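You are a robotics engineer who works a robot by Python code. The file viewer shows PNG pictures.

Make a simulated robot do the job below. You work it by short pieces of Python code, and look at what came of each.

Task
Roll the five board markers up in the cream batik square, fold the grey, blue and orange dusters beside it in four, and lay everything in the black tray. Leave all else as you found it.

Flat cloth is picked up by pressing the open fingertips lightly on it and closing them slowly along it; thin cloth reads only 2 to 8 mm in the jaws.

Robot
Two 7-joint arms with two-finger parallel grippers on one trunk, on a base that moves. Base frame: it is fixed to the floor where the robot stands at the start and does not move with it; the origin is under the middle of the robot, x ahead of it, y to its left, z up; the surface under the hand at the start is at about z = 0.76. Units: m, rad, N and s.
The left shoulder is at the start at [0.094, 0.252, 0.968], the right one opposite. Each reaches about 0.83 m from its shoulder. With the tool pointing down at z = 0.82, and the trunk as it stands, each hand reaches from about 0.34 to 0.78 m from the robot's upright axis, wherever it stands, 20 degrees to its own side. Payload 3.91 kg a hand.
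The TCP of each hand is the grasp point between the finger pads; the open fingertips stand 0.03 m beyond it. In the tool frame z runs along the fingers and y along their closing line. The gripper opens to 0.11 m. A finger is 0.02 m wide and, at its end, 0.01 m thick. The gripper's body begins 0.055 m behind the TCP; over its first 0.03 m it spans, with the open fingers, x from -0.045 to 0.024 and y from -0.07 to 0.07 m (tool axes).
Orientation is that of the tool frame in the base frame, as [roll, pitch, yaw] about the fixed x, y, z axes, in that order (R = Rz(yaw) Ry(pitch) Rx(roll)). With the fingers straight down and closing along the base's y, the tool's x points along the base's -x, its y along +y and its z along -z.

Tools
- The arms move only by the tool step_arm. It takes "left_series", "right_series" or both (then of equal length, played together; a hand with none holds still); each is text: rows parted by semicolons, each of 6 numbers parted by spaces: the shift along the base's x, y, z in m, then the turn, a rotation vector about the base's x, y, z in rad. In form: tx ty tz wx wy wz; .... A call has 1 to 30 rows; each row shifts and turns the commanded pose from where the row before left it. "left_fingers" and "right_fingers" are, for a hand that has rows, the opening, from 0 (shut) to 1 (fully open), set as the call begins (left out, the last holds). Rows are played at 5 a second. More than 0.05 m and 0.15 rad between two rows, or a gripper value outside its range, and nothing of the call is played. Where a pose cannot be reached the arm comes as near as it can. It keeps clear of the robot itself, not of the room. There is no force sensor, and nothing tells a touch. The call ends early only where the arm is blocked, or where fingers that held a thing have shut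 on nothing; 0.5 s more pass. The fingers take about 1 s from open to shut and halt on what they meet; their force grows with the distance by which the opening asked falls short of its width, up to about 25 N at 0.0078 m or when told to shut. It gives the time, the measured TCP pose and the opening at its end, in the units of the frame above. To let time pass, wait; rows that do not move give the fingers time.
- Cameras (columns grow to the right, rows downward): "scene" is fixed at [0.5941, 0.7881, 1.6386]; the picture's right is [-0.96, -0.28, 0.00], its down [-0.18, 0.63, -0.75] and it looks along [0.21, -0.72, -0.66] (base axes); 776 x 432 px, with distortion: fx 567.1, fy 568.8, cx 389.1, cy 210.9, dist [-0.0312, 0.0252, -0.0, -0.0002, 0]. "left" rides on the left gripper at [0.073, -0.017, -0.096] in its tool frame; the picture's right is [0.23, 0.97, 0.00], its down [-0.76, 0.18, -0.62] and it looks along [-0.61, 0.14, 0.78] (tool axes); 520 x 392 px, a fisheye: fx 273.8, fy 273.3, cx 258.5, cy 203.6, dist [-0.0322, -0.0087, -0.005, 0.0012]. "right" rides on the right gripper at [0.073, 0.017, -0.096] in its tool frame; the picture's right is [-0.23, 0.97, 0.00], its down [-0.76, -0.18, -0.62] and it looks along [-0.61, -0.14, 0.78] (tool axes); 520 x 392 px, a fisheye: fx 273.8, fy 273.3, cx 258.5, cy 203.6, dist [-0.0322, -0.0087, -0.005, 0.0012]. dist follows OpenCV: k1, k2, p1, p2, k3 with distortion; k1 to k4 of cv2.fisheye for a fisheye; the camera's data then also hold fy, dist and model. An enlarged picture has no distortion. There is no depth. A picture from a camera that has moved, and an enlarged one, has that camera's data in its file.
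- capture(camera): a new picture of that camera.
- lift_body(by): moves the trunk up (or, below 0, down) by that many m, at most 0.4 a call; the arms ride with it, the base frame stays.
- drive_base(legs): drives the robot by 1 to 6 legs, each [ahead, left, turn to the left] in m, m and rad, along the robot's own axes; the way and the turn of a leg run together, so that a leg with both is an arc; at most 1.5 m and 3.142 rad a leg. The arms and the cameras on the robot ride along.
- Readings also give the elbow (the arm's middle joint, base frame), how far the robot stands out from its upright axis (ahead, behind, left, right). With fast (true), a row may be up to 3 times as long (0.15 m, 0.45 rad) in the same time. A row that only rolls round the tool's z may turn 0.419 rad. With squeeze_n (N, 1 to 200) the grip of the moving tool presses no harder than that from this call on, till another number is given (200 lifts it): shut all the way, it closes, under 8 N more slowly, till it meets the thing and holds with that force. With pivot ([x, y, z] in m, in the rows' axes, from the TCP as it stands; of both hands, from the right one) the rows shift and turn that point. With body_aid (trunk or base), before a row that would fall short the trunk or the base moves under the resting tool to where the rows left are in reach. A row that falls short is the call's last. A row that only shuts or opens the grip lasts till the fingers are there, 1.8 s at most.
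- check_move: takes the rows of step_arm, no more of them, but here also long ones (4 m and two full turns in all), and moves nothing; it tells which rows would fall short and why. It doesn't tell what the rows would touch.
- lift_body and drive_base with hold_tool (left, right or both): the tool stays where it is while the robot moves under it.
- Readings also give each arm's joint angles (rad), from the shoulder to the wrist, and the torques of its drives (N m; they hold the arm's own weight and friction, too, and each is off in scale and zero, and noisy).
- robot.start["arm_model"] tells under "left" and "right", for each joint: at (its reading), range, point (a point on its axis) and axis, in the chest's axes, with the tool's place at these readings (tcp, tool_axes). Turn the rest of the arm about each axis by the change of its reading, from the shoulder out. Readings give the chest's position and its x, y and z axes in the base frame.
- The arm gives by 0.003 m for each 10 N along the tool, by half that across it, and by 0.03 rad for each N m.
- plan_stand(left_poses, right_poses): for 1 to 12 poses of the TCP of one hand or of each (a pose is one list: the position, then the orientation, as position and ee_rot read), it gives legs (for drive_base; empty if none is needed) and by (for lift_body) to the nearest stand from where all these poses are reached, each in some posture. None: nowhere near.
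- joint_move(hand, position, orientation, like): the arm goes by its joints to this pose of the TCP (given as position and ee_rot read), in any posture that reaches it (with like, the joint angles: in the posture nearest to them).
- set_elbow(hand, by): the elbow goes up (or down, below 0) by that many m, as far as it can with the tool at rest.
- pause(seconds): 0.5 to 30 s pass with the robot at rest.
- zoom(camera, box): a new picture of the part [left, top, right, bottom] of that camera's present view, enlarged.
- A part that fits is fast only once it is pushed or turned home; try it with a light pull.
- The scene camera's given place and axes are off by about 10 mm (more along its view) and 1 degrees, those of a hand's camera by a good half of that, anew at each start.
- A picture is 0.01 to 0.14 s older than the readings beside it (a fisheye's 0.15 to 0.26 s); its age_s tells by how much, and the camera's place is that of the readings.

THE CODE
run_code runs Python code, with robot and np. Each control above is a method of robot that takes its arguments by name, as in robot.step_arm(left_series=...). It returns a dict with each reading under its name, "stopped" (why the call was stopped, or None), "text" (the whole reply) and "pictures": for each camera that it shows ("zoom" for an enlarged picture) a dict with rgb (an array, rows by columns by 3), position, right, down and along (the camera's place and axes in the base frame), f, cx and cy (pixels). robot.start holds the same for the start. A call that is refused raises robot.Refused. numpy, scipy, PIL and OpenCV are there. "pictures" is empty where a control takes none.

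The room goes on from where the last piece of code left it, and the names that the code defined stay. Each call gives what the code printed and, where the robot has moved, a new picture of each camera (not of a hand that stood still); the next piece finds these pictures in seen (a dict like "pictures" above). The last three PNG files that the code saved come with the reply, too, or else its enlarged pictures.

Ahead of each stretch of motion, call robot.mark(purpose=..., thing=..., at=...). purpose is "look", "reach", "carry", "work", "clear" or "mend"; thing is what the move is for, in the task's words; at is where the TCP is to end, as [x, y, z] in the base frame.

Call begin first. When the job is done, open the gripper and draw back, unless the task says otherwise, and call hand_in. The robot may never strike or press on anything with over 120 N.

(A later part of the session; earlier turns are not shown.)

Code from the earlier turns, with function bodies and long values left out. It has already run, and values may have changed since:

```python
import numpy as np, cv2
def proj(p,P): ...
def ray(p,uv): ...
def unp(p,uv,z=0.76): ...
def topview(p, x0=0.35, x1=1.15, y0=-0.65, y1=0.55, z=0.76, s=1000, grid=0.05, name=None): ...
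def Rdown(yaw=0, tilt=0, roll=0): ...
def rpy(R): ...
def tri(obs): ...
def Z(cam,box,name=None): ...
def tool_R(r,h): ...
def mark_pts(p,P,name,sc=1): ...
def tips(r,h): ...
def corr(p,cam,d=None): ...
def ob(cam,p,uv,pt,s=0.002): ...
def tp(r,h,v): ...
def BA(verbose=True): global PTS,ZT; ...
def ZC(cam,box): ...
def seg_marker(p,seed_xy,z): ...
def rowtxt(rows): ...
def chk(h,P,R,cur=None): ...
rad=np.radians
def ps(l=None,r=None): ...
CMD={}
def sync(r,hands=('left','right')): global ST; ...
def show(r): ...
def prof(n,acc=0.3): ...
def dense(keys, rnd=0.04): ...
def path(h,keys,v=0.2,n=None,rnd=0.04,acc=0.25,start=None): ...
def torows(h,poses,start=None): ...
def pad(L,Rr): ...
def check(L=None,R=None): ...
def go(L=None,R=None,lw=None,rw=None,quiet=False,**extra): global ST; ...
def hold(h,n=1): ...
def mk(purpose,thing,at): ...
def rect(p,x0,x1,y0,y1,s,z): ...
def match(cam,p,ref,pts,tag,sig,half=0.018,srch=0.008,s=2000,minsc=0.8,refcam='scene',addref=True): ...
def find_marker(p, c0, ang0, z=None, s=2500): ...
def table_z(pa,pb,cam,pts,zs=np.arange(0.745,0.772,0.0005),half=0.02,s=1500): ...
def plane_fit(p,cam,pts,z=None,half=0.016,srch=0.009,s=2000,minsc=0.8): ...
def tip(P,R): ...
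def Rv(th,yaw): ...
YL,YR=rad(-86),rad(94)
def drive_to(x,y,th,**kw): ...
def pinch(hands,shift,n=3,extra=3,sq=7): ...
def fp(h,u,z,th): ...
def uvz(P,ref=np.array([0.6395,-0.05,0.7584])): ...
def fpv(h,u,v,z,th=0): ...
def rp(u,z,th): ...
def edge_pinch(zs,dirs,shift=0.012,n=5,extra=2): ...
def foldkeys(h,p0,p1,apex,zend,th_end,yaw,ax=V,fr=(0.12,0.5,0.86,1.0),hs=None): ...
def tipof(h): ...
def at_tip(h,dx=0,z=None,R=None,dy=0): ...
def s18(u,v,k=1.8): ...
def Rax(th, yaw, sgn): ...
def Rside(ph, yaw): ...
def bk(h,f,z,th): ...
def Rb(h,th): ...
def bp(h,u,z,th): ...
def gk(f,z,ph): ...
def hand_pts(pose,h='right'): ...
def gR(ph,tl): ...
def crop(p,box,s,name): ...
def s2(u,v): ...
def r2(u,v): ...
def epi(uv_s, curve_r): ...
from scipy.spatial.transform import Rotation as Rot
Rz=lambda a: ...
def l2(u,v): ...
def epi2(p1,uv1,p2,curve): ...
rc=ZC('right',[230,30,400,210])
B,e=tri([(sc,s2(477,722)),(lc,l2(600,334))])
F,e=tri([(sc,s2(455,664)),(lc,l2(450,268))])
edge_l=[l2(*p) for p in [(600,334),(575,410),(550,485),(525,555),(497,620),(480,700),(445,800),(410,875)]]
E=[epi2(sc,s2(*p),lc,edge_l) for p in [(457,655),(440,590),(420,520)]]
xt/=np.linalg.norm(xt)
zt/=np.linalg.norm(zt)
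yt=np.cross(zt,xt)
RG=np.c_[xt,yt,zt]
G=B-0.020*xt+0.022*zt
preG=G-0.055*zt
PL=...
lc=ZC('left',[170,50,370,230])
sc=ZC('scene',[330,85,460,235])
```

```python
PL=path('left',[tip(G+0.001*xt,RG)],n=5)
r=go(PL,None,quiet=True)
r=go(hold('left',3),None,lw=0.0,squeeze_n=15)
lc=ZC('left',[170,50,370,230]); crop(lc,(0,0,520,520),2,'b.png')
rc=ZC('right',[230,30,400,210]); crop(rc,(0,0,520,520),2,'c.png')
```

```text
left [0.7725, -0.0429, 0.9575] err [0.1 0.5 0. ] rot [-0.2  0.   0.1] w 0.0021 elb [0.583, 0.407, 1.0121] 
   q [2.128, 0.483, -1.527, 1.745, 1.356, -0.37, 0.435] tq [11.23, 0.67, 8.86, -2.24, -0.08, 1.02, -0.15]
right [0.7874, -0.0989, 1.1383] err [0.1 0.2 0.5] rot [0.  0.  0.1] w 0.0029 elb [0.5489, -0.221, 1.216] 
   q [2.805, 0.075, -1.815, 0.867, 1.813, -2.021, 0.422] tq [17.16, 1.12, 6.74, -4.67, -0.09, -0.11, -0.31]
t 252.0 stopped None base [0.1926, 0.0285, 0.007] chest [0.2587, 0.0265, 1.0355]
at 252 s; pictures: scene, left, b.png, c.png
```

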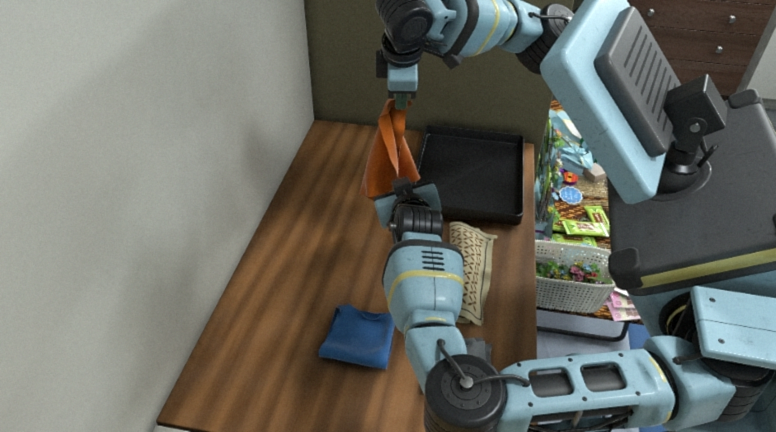

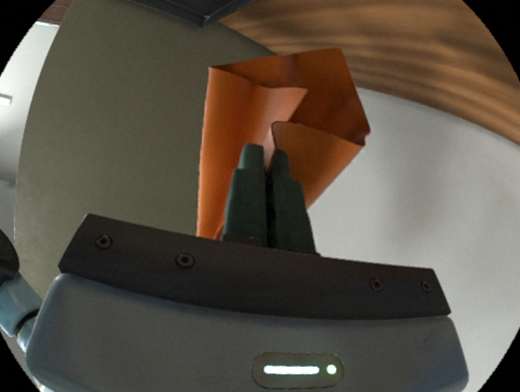

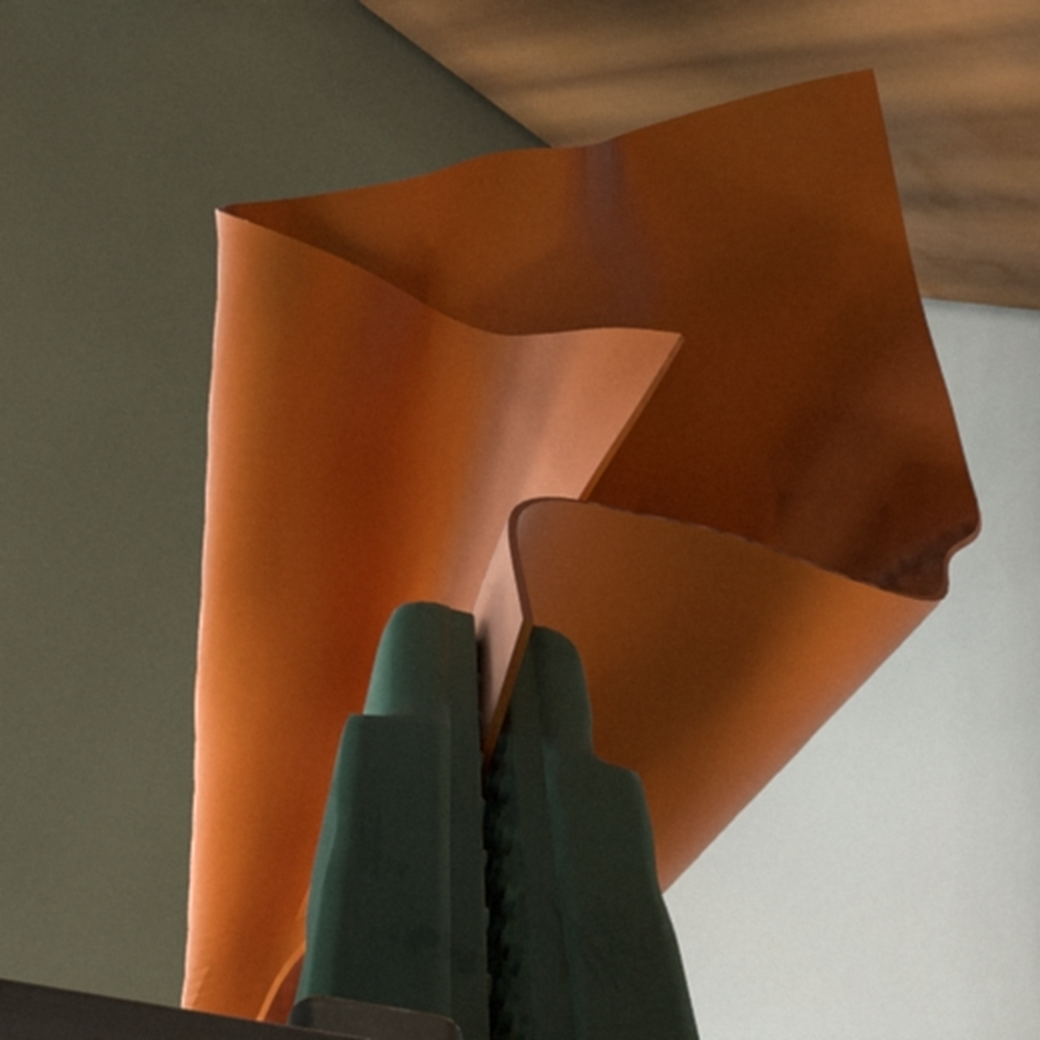

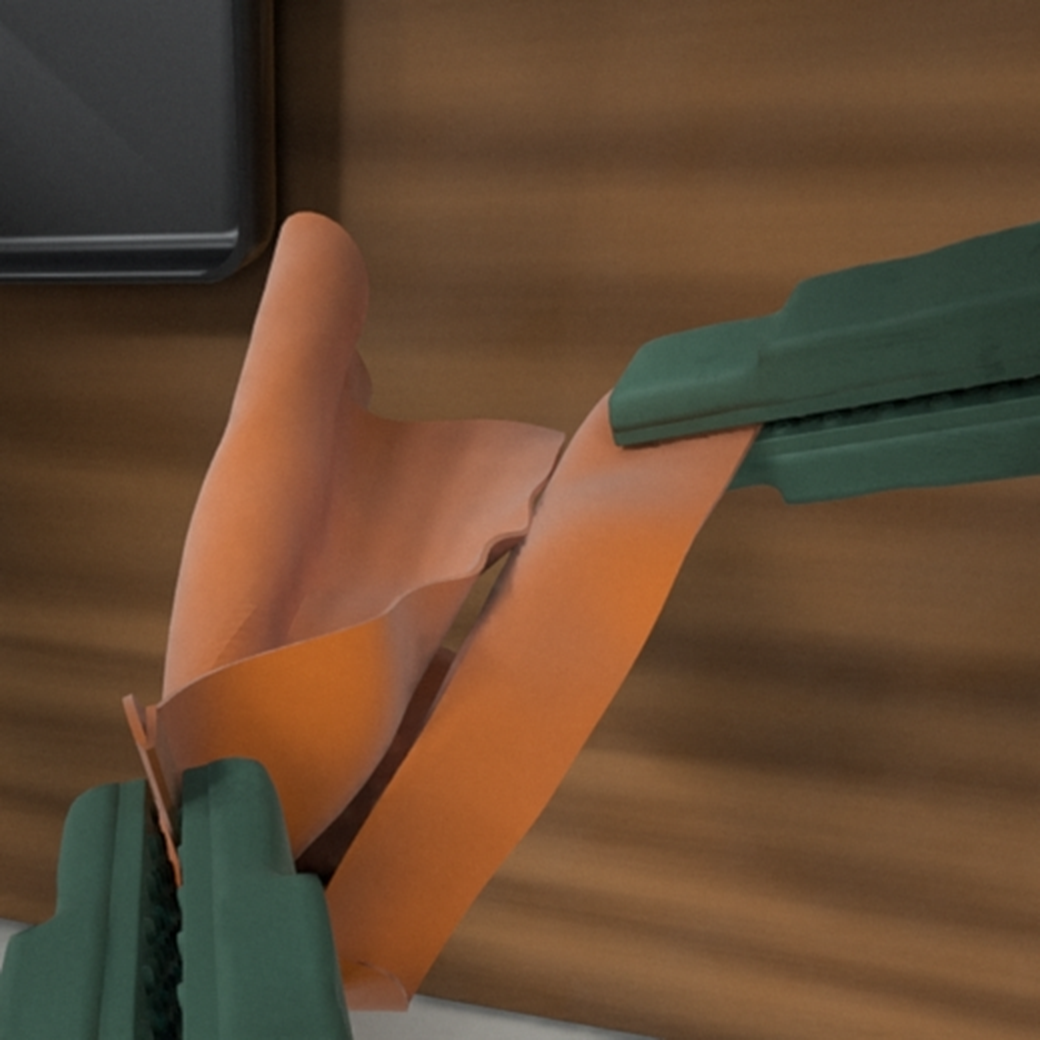

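```python
def midR(a,b,t=0.5):
    return (Rot.from_matrix(a)*Rot.from_rotvec(t*(Rot.from_matrix(a).inv()*Rot.from_matrix(b)).as_rotvec())).as_matrix()
RLv=Rv(0,YL); RRv=Rv(0,YR)
C0=np.array([0.752,-0.057,1.04]); Vv=np.array([-np.sin(rad(4)),np.cos(rad(4)),0]); Uu=np.array([np.cos(rad(4)),np.sin(rad(4)),0])
w=0.188
kL=[tip(np.array([0.76,0.002,0.985]),midR(CMD['left'][1],RLv)), tip(C0+Vv*w/2,RLv)]
kR=[tip(np.array([0.778,-0.133,1.085]),midR(CMD['right'][1],RRv)), tip(C0-Vv*w/2,RRv)]
PL=path('left',kL,n=18); PR=path('right',kR,n=18)
tp=lambda pose: pose[0]+0.03*pose[1][:,2]
print([round(np.linalg.norm(tp(a)-tp(b)),3) for a,b in zip(PL,PR)])
t=check(PL,PR); print(t)
if 'every row' in t:
    mk('work','orange duster',list(PL[-1][0]))
    r=go(PL,PR)
    robot.pause(seconds=1.0)
    sc=ZC('scene',[340,90,500,290]); crop(sc,(150,0,626,432),2.2,'a.png')
    lc=corr(robot.capture(camera='left')['pictures']['left'],'left'); rc=corr(robot.capture(camera='right')['pictures']['right'],'right')
    crop(lc,(0,0,520,392),2,'b.png'); crop(rc,(0,0,520,392),2,'c.png')
```

```text
[np.float64(0.167), np.float64(0.164), np.float64(0.162), np.float64(0.159), np.float64(0.158), np.float64(0.159), np.float64(0.161), np.float64(0.164), np.float64(0.167), np.float64(0.167), np.float64(0.167), np.float64(0.168), np.float64(0.17), np.float64(0.174), np.float64(0.179), np.float64(0.183), np.float64(0.187), np.float64(0.188)]
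every row is in reach
left [0.7459, 0.0361, 1.0704] err [ 0.5 -0.7  0.4] rot [ 0.2 -0.   0. ] w 0.0021 elb [0.5709, 0.277, 1.1811] 
   q [2.651, 0.086, -1.613, 1.086, 2.0, -1.794, -0.464] tq [11.69, 2.26, 5.9, -4.15, -0.1, 0.07, -0.22]
right [0.7584, -0.1507, 1.07] err [-0.2  0.1 -0. ] rot [-0.1  0.2  0.1] w 0.0029 elb [0.5499, -0.3562, 1.1641] 
   q [2.634, 0.492, -1.597, 1.321, 1.929, -1.859, -0.766] tq [16.82, -2.68, 9.63, -3.15, 0.19, -0.01, -0.32]
t 255.9 stopped None base [0.1926, 0.0286, 0.007] chest [0.2582, 0.0265, 1.0384]
at 257 s; pictures: scene, right, left, a.png, b.png, c.png
```

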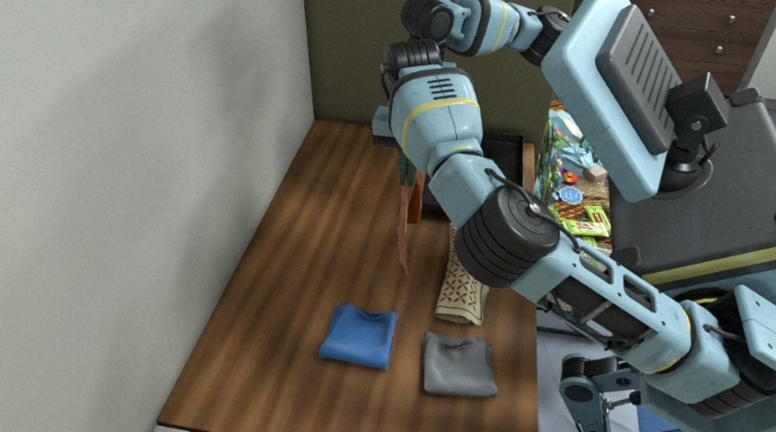

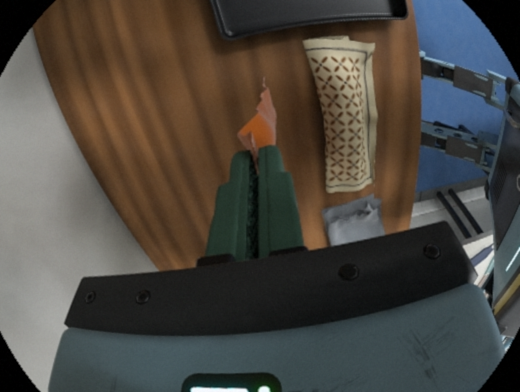

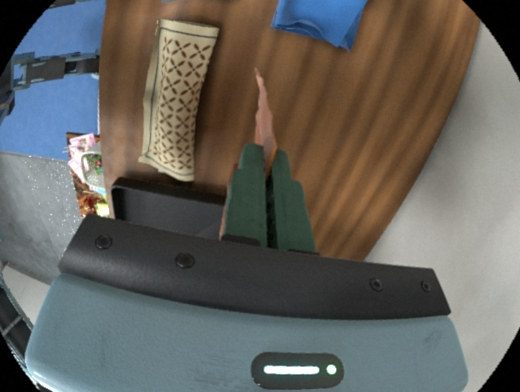

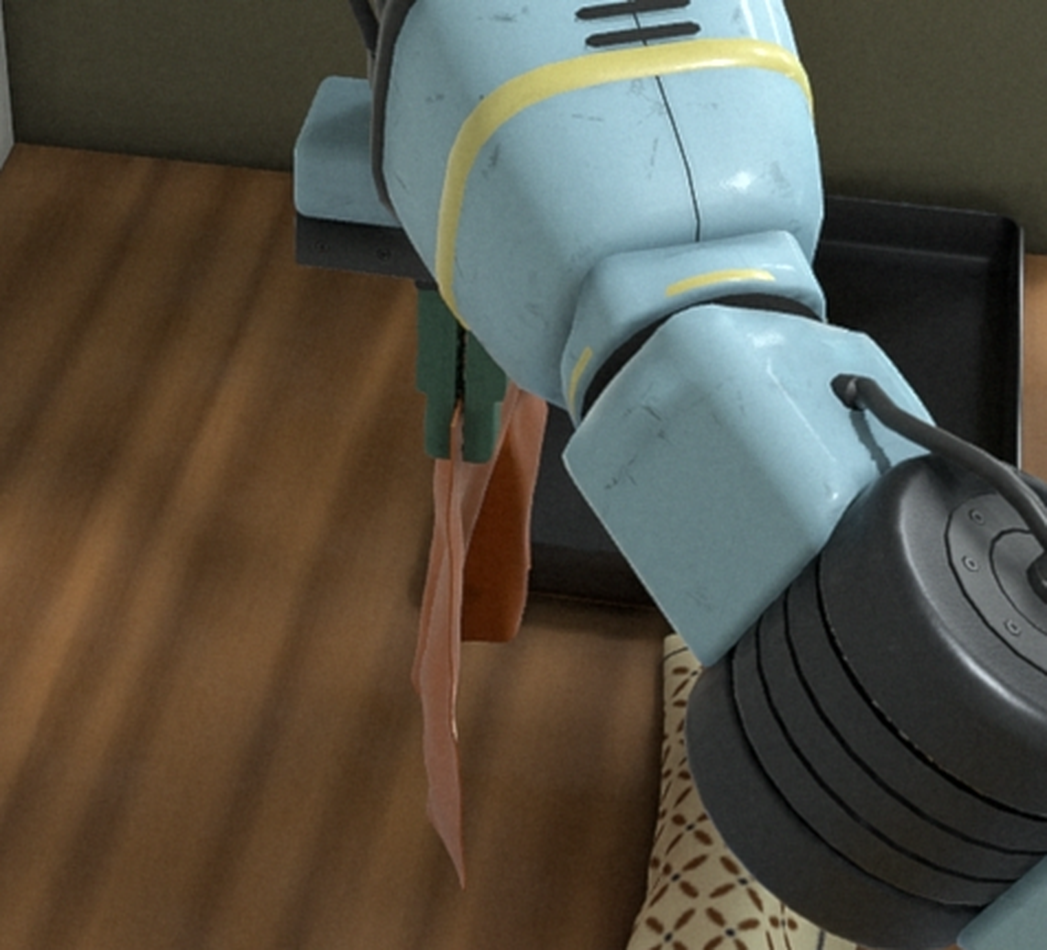

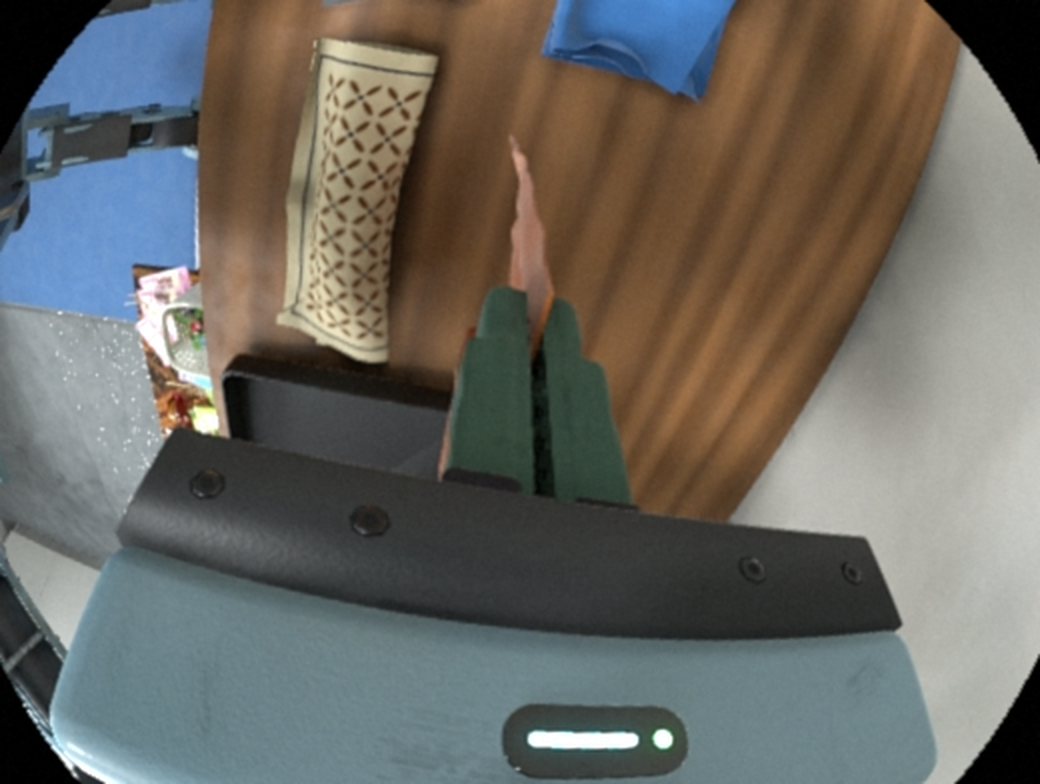

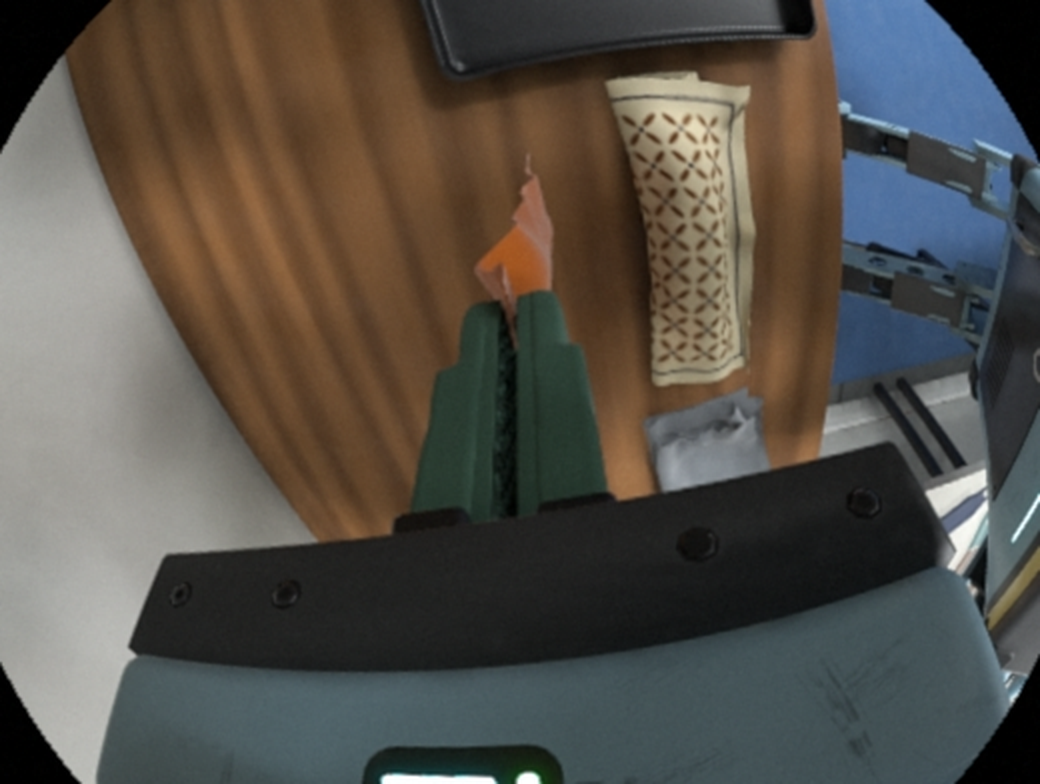

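```python
s3=lambda u,v:(150+u/2.2,v/2.2)
print('C',tri([(sc,s3(464,888)),(lc,l2(511,137))]))
o=np.array(rc['position']); d=np.array(ray(rc,r2(527,152))).ravel()
for z in (0.85,0.83,0.81,0.79):
    P=o+d*(z-o[2])/d[2]; q=np.array(proj(sc,P)).ravel(); print(np.round(P,3), np.round([(q[0]-150)*2.2,q[1]*2.2]))
o=np.array(sc['position'])
for uv in [(515,640),(547,405),(465,640)]:
    d=np.array(ray(sc,s3(*uv))).ravel()
    print(uv,[np.round(o+d*(y-o[1])/d[1],3) for y in (-0.06,-0.10,-0.14)])
sc2=ZC('scene',[370,150,450,290]); crop(sc2,(250,0,526,432),2.4,'a.png')
rc2=ZC('right',[215,60,315,190]); crop(rc2,(0,0,520,520),2,'c.png')
lc2=ZC('left',[190,55,330,255]); crop(lc2,(0,0,520,520),2,'b.png')
```

```text
C (array([0.7347, 0.0465, 0.8219]), [0.0021, 0.0021])
[ 0.752 -0.158  0.85 ] [538. 521.]
[ 0.752 -0.154  0.83 ] [533. 559.]
[ 0.753 -0.15   0.81 ] [529. 597.]
[ 0.753 -0.146  0.79 ] [524. 634.]
(515, 640) [array([ 0.741, -0.06 ,  0.865]), array([ 0.749, -0.1  ,  0.828]), array([ 0.756, -0.14 ,  0.791])]
(547, 405) [array([ 0.734, -0.06 ,  0.992]), array([ 0.741, -0.1  ,  0.961]), array([ 0.748, -0.14 ,  0.931])]
(465, 640) [array([ 0.763, -0.06 ,  0.859]), array([ 0.772, -0.1  ,  0.822]), array([ 0.78 , -0.14 ,  0.785])]
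at 257 s; pictures: a.png, c.png, b.png
```

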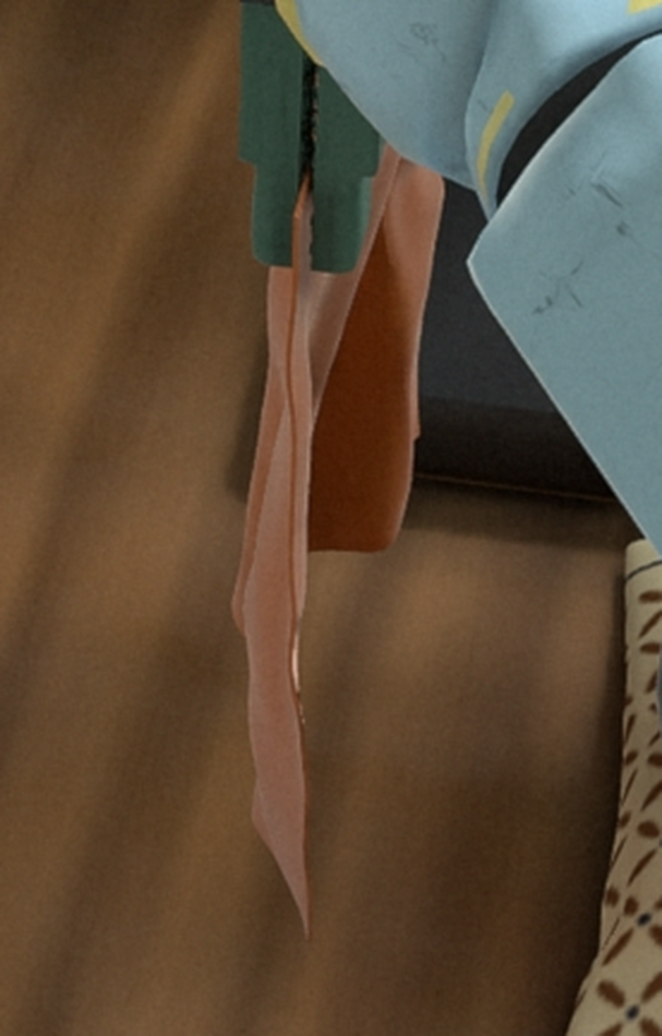

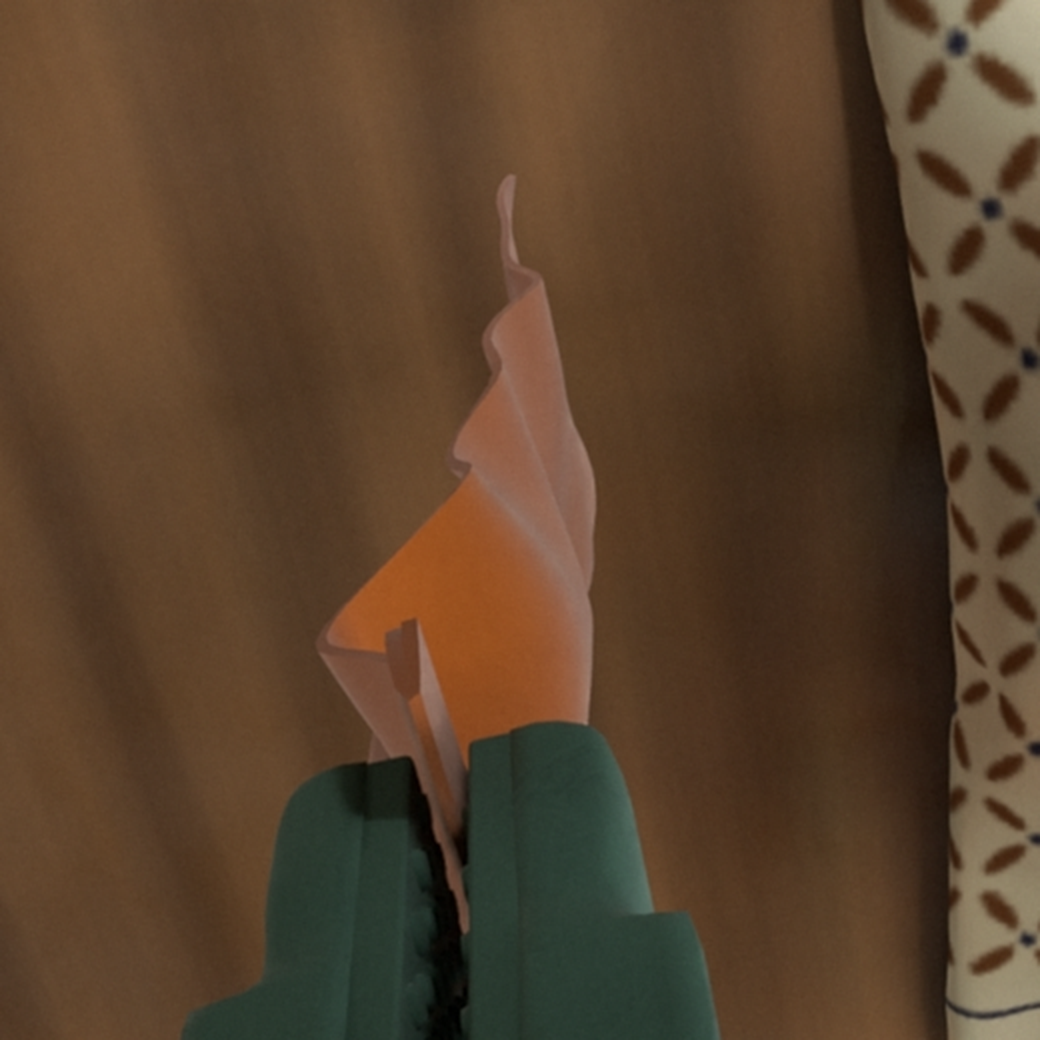

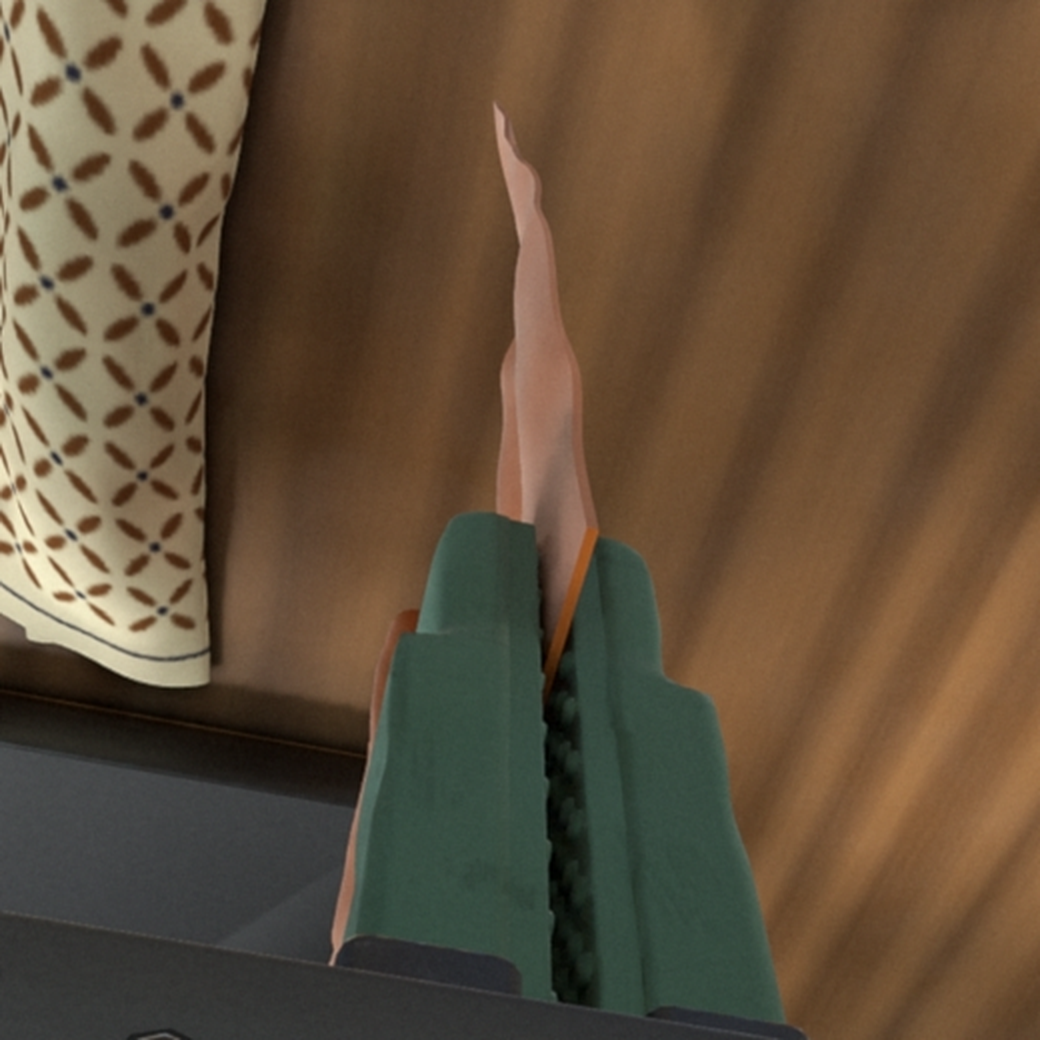

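```python
def both(keys,n):
    kL=[];kR=[]
    for u,h,w,th in keys:
        c=np.array([C0[0],C0[1],0.757+h])+Uu*u
        kL.append(tip(c+Vv*w/2,Rv(rad(th),YL))); kR.append(tip(c-Vv*w/2+np.array([0,0,0.004]),Rv(rad(th),YR)))
    return path('left',kL,n=n),path('right',kR,n=n)
PL,PR=both([(-0.022,0.25,0.200,0),(-0.015,0.215,0.202,0),(0.03,0.17,0.202,-3),(0.10,0.11,0.202,-12),(0.195,0.06,0.202,-26)],22)
t=check(PL,PR); print(t)
if 'every row' in t:
    mk('work','orange duster',list(PL[-1][0]))
    r=go(PL,PR)
    sc=ZC('scene',[300,170,480,310]); crop(sc,(0,0,776,432),1.6,'a.png')
    lc=corr(robot.capture(camera='left')['pictures']['left'],'left'); rc=corr(robot.capture(camera='right')['pictures']['right'],'right')
    topview(lc,0.65,1.02,-0.25,0.15,z=0.757,s=2200,name='b.png'); topview(rc,0.65,1.02,-0.25,0.15,z=0.763,s=2200,name='c.png')
```

```text
every row is in reach
left [0.9262, 0.0559, 0.8436] err [-0.2 -0.5 -0.4] rot [ 0.1 -0.2 -0.1] w 0.0021 elb [0.6059, 0.2443, 1.0519] 
   q [2.274, -0.017, -1.892, 0.805, 1.497, -1.133, -0.609] tq [14.4, 1.13, 5.41, -5.02, -0.5, 0.28, -0.15]
right [0.9402, -0.145, 0.8487] err [-0.3  0.1  0.7] rot [0.2 0.  0.1] w 0.0029 elb [0.5962, -0.315, 1.0411] 
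   q [2.227, 0.361, -1.721, 1.028, 1.414, -1.115, -0.909] tq [20.23, -1.62, 9.18, -2.01, -0.17, 0.32, -0.32]
t 262.0 stopped None base [0.1926, 0.0286, 0.007] chest [0.2582, 0.0266, 1.0382]
at 262 s; pictures: scene, right, left, a.png, b.png, c.png
```

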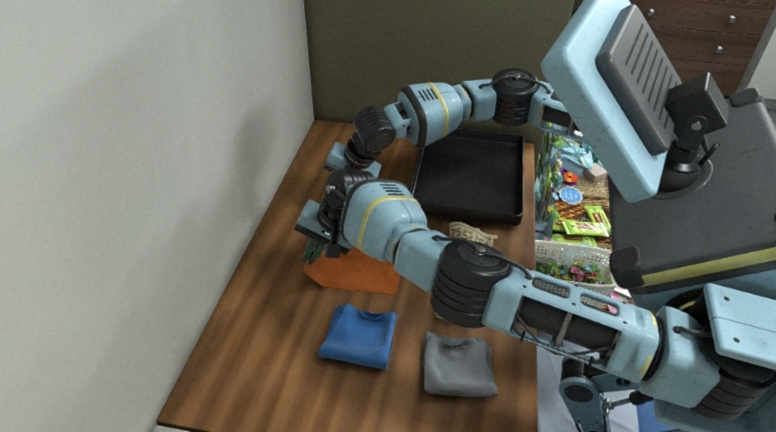

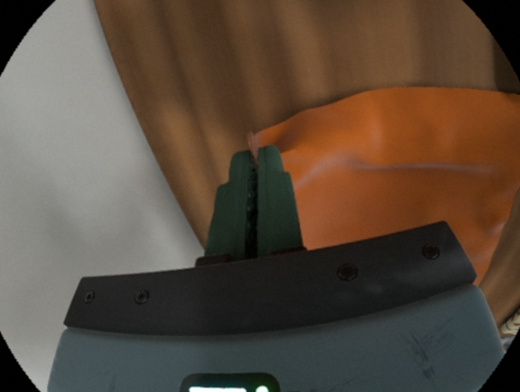

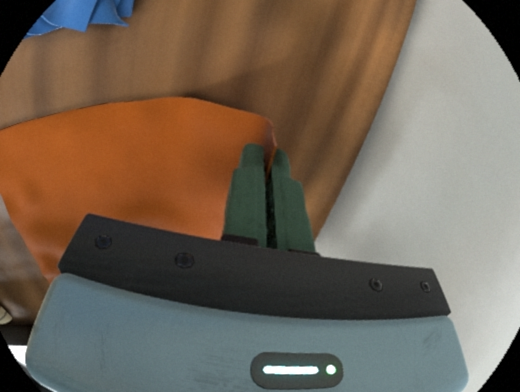

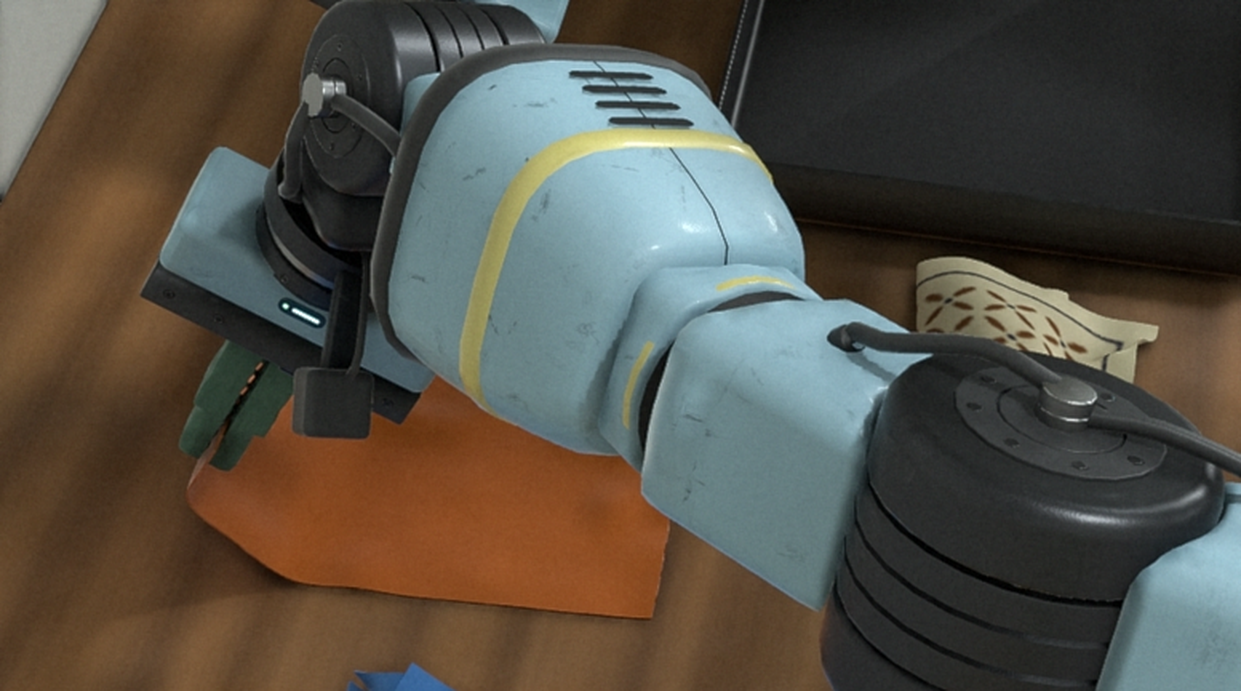

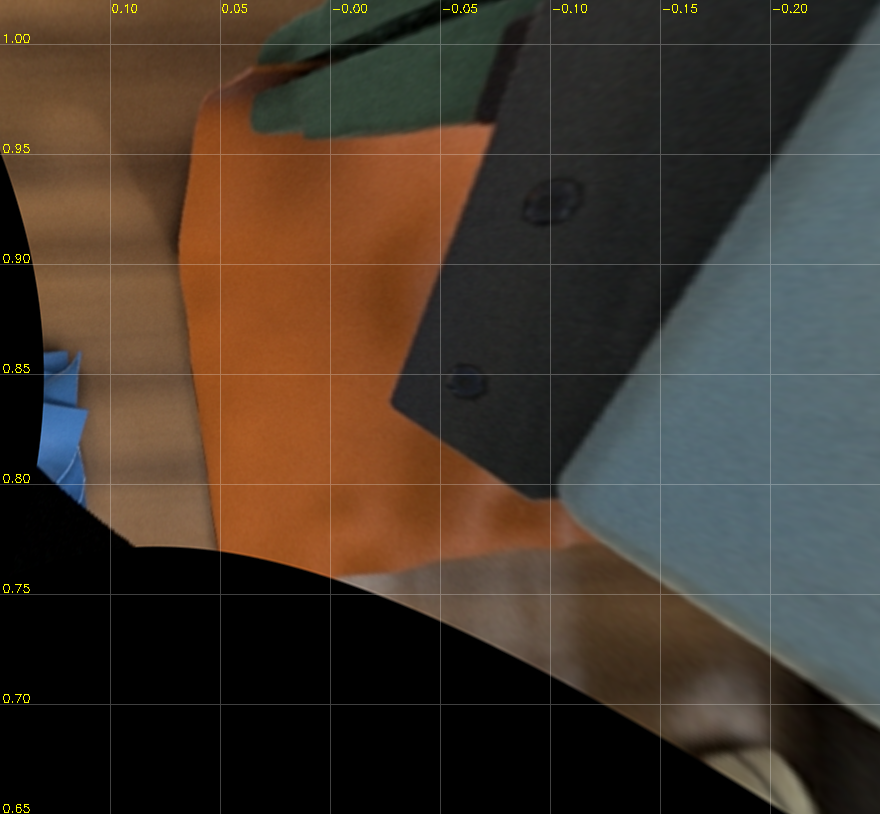

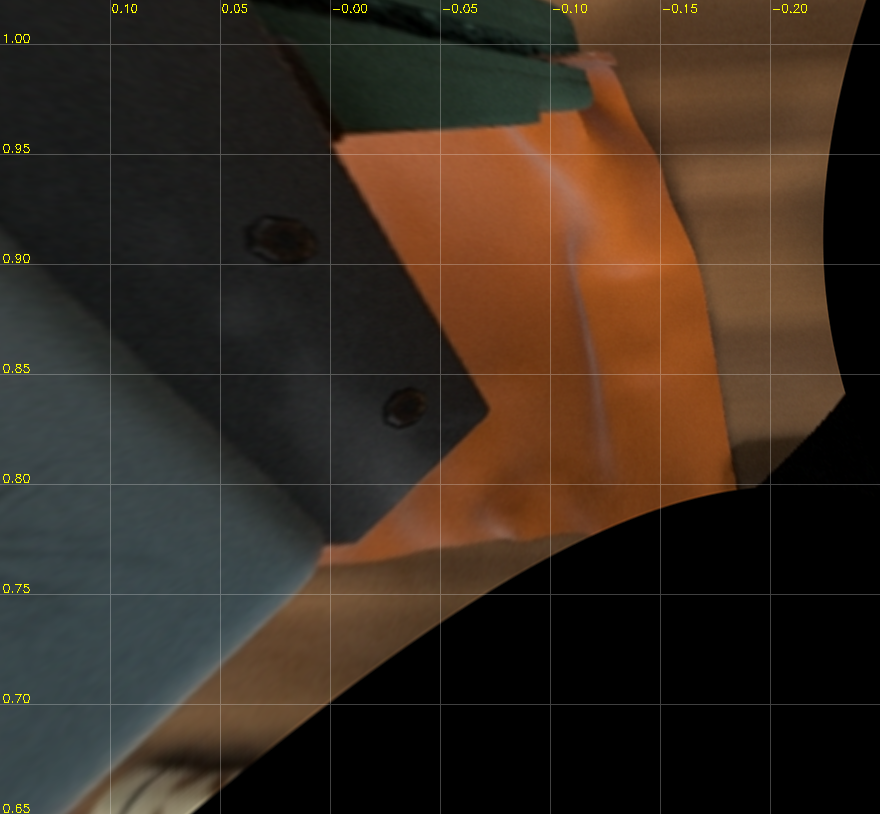

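```python
Cc=unp(sc,(653/1.6,618/1.6),0.759); print('C scene',Cc)
a8=rad(8); U8=np.array([np.cos(a8),np.sin(a8),0]); V8=np.array([-np.sin(a8),np.cos(a8),0])
EL=np.array([0.752,0.048,0])+0.022*U8-0.021*V8; ER=np.array([0.786,-0.187,0])+0.023*U8+0.017*V8
print(EL,ER,np.linalg.norm(EL-ER))
def foldkeys(h,E,zt,yaw):
    T=tipof(h); out=[]
    for f,hh,th,dy in [(0.42,0.085,-26,2),(0.75,0.062,-30,3.5),(1.0,0.02,-33,4)]:
        P=T*(1-f)+E*f; P[2]=zt+hh
        out.append(tip(P,Rv(rad(th),yaw+rad(dy))))
    return out
PL=path('left',foldkeys('left',EL,0.757,YL),n=14); PR=path('right',foldkeys('right',ER,0.762,YR),n=14)
t=check(PL,PR); print(t)
if 'every row' in t:
    mk('work','orange duster',list(PL[-1][0]))
    r=go(PL,PR)
    sc=ZC('scene',[300,170,480,310]); crop(sc,(0,0,776,432),1.6,'a.png')
    lc=corr(robot.capture(camera='left')['pictures']['left'],'left'); rc=corr(robot.capture(camera='right')['pictures']['right'],'right')
    topview(lc,0.68,0.95,-0.1,0.15,z=0.757,s=3200,name='b.png'); topview(rc,0.70,0.97,-0.25,0.0,z=0.763,s=3200,name='c.png')
```

```text
C scene [[0.75842607 0.0470613  0.759     ]]
[0.77670853 0.03026618 0.        ] [ 0.80641022 -0.16696446  0.        ] 0.19945454587604153
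every row is in reach
left [0.7602, 0.0292, 0.8011] err [-0.2  0.1 -1.1] rot [-0.  -0.1 -0.1] w 0.0021 elb [0.602, 0.297, 1.089] 
   q [2.402, 0.136, -2.033, 1.716, 1.129, -1.187, 0.311] tq [11.0, 1.41, 7.13, -4.37, -0.63, -0.12, -0.19]
right [0.79, -0.1678, 0.8074] err [-0.1  0.3  0.2] rot [ 0.  -0.3 -0. ] w 0.0029 elb [0.536, -0.4338, 1.0409] 
   q [2.265, 0.761, -1.871, 1.915, 0.984, -1.098, -0.358] tq [15.8, -1.47, 10.81, -1.76, -0.23, 0.14, -0.33]
t 265.6 stopped None base [0.1926, 0.0286, 0.007] chest [0.2585, 0.0266, 1.0365]
at 266 s; pictures: scene, right, left, a.png, b.png, c.png
```

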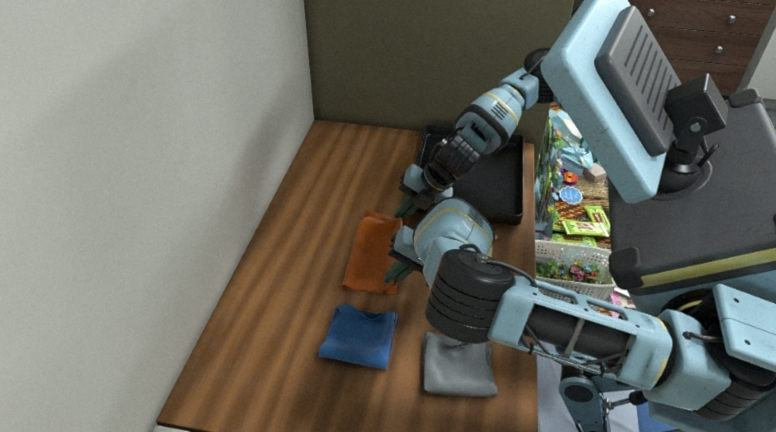

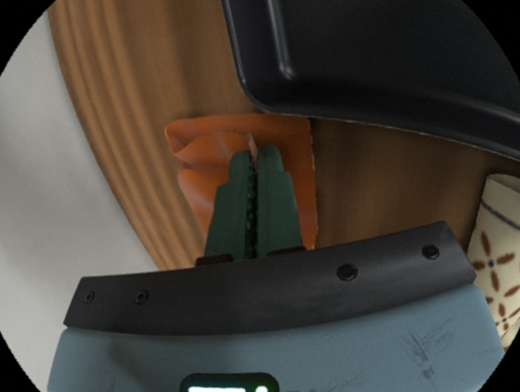

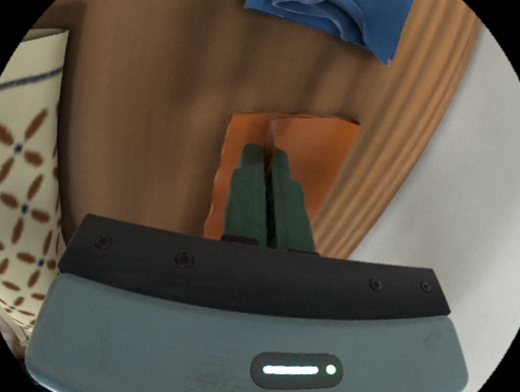

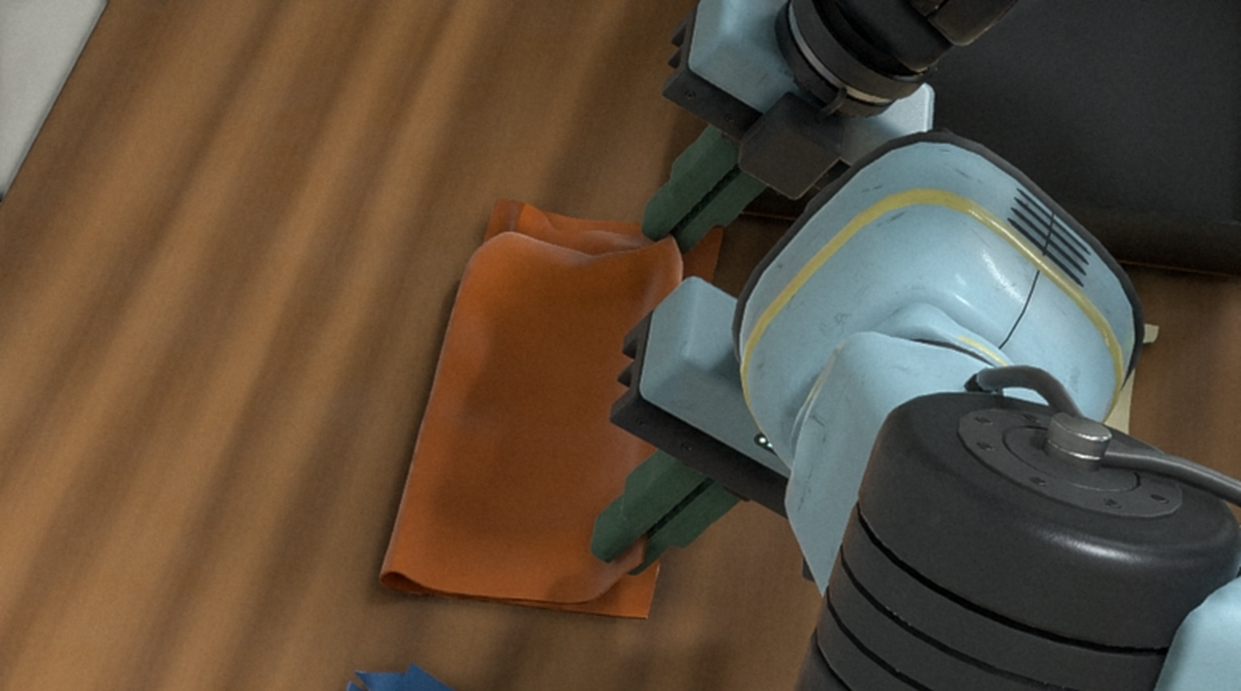

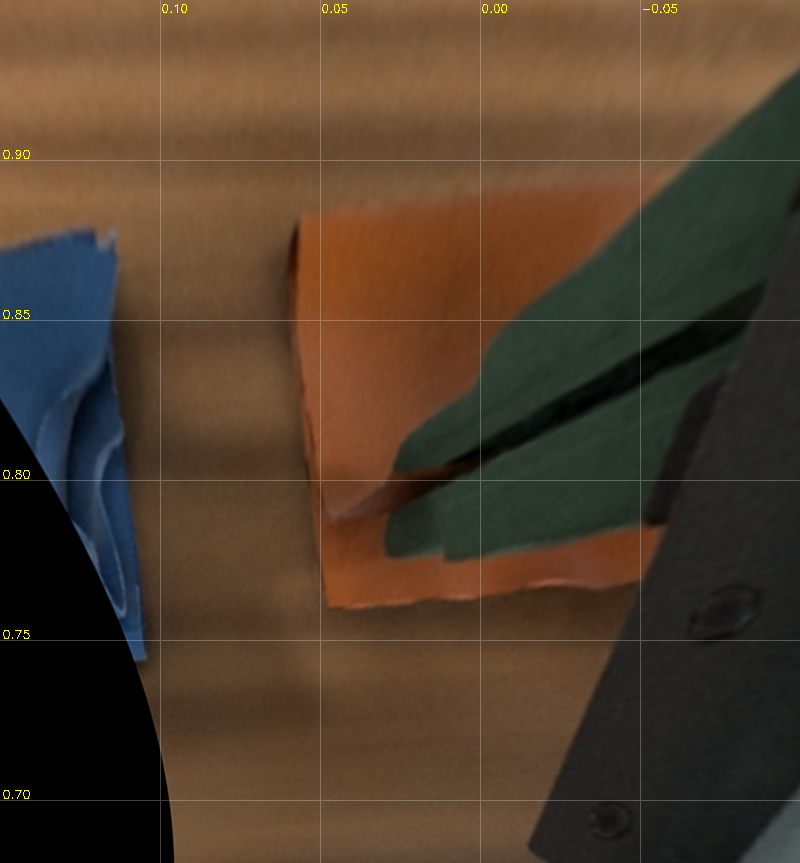

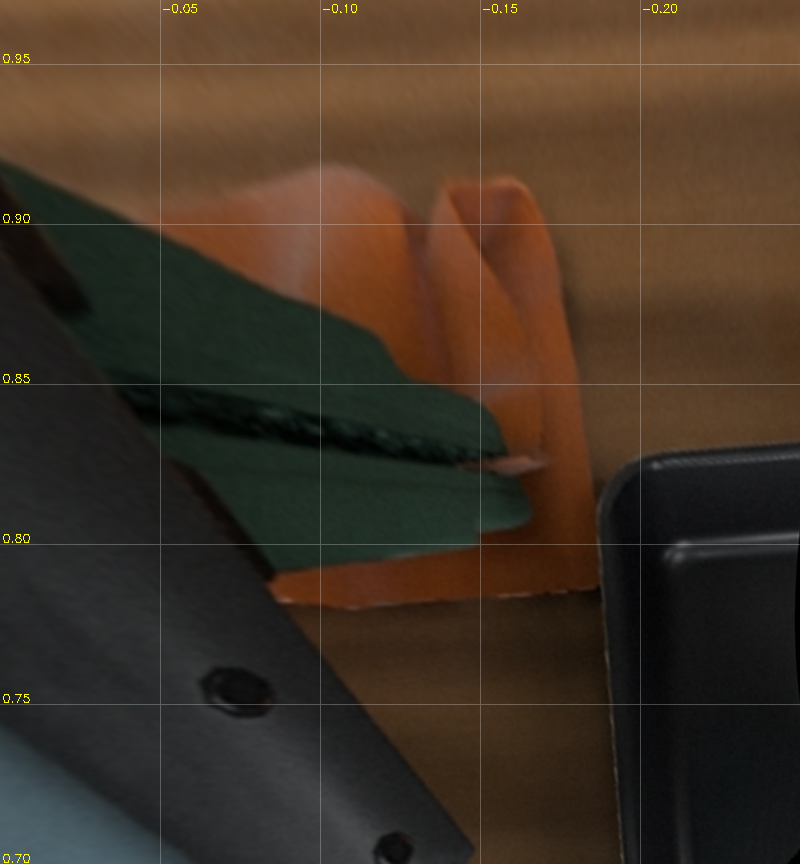

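```python
sc=ZC('scene',[345,195,425,255]); crop(sc,(0,0,776,432),1.6,'a.png')
rc2=ZC('right',[150,90,330,250]); crop(rc2,(0,0,520,520),2,'b.png')
```

```text
at 266 s; pictures: a.png, b.png
```

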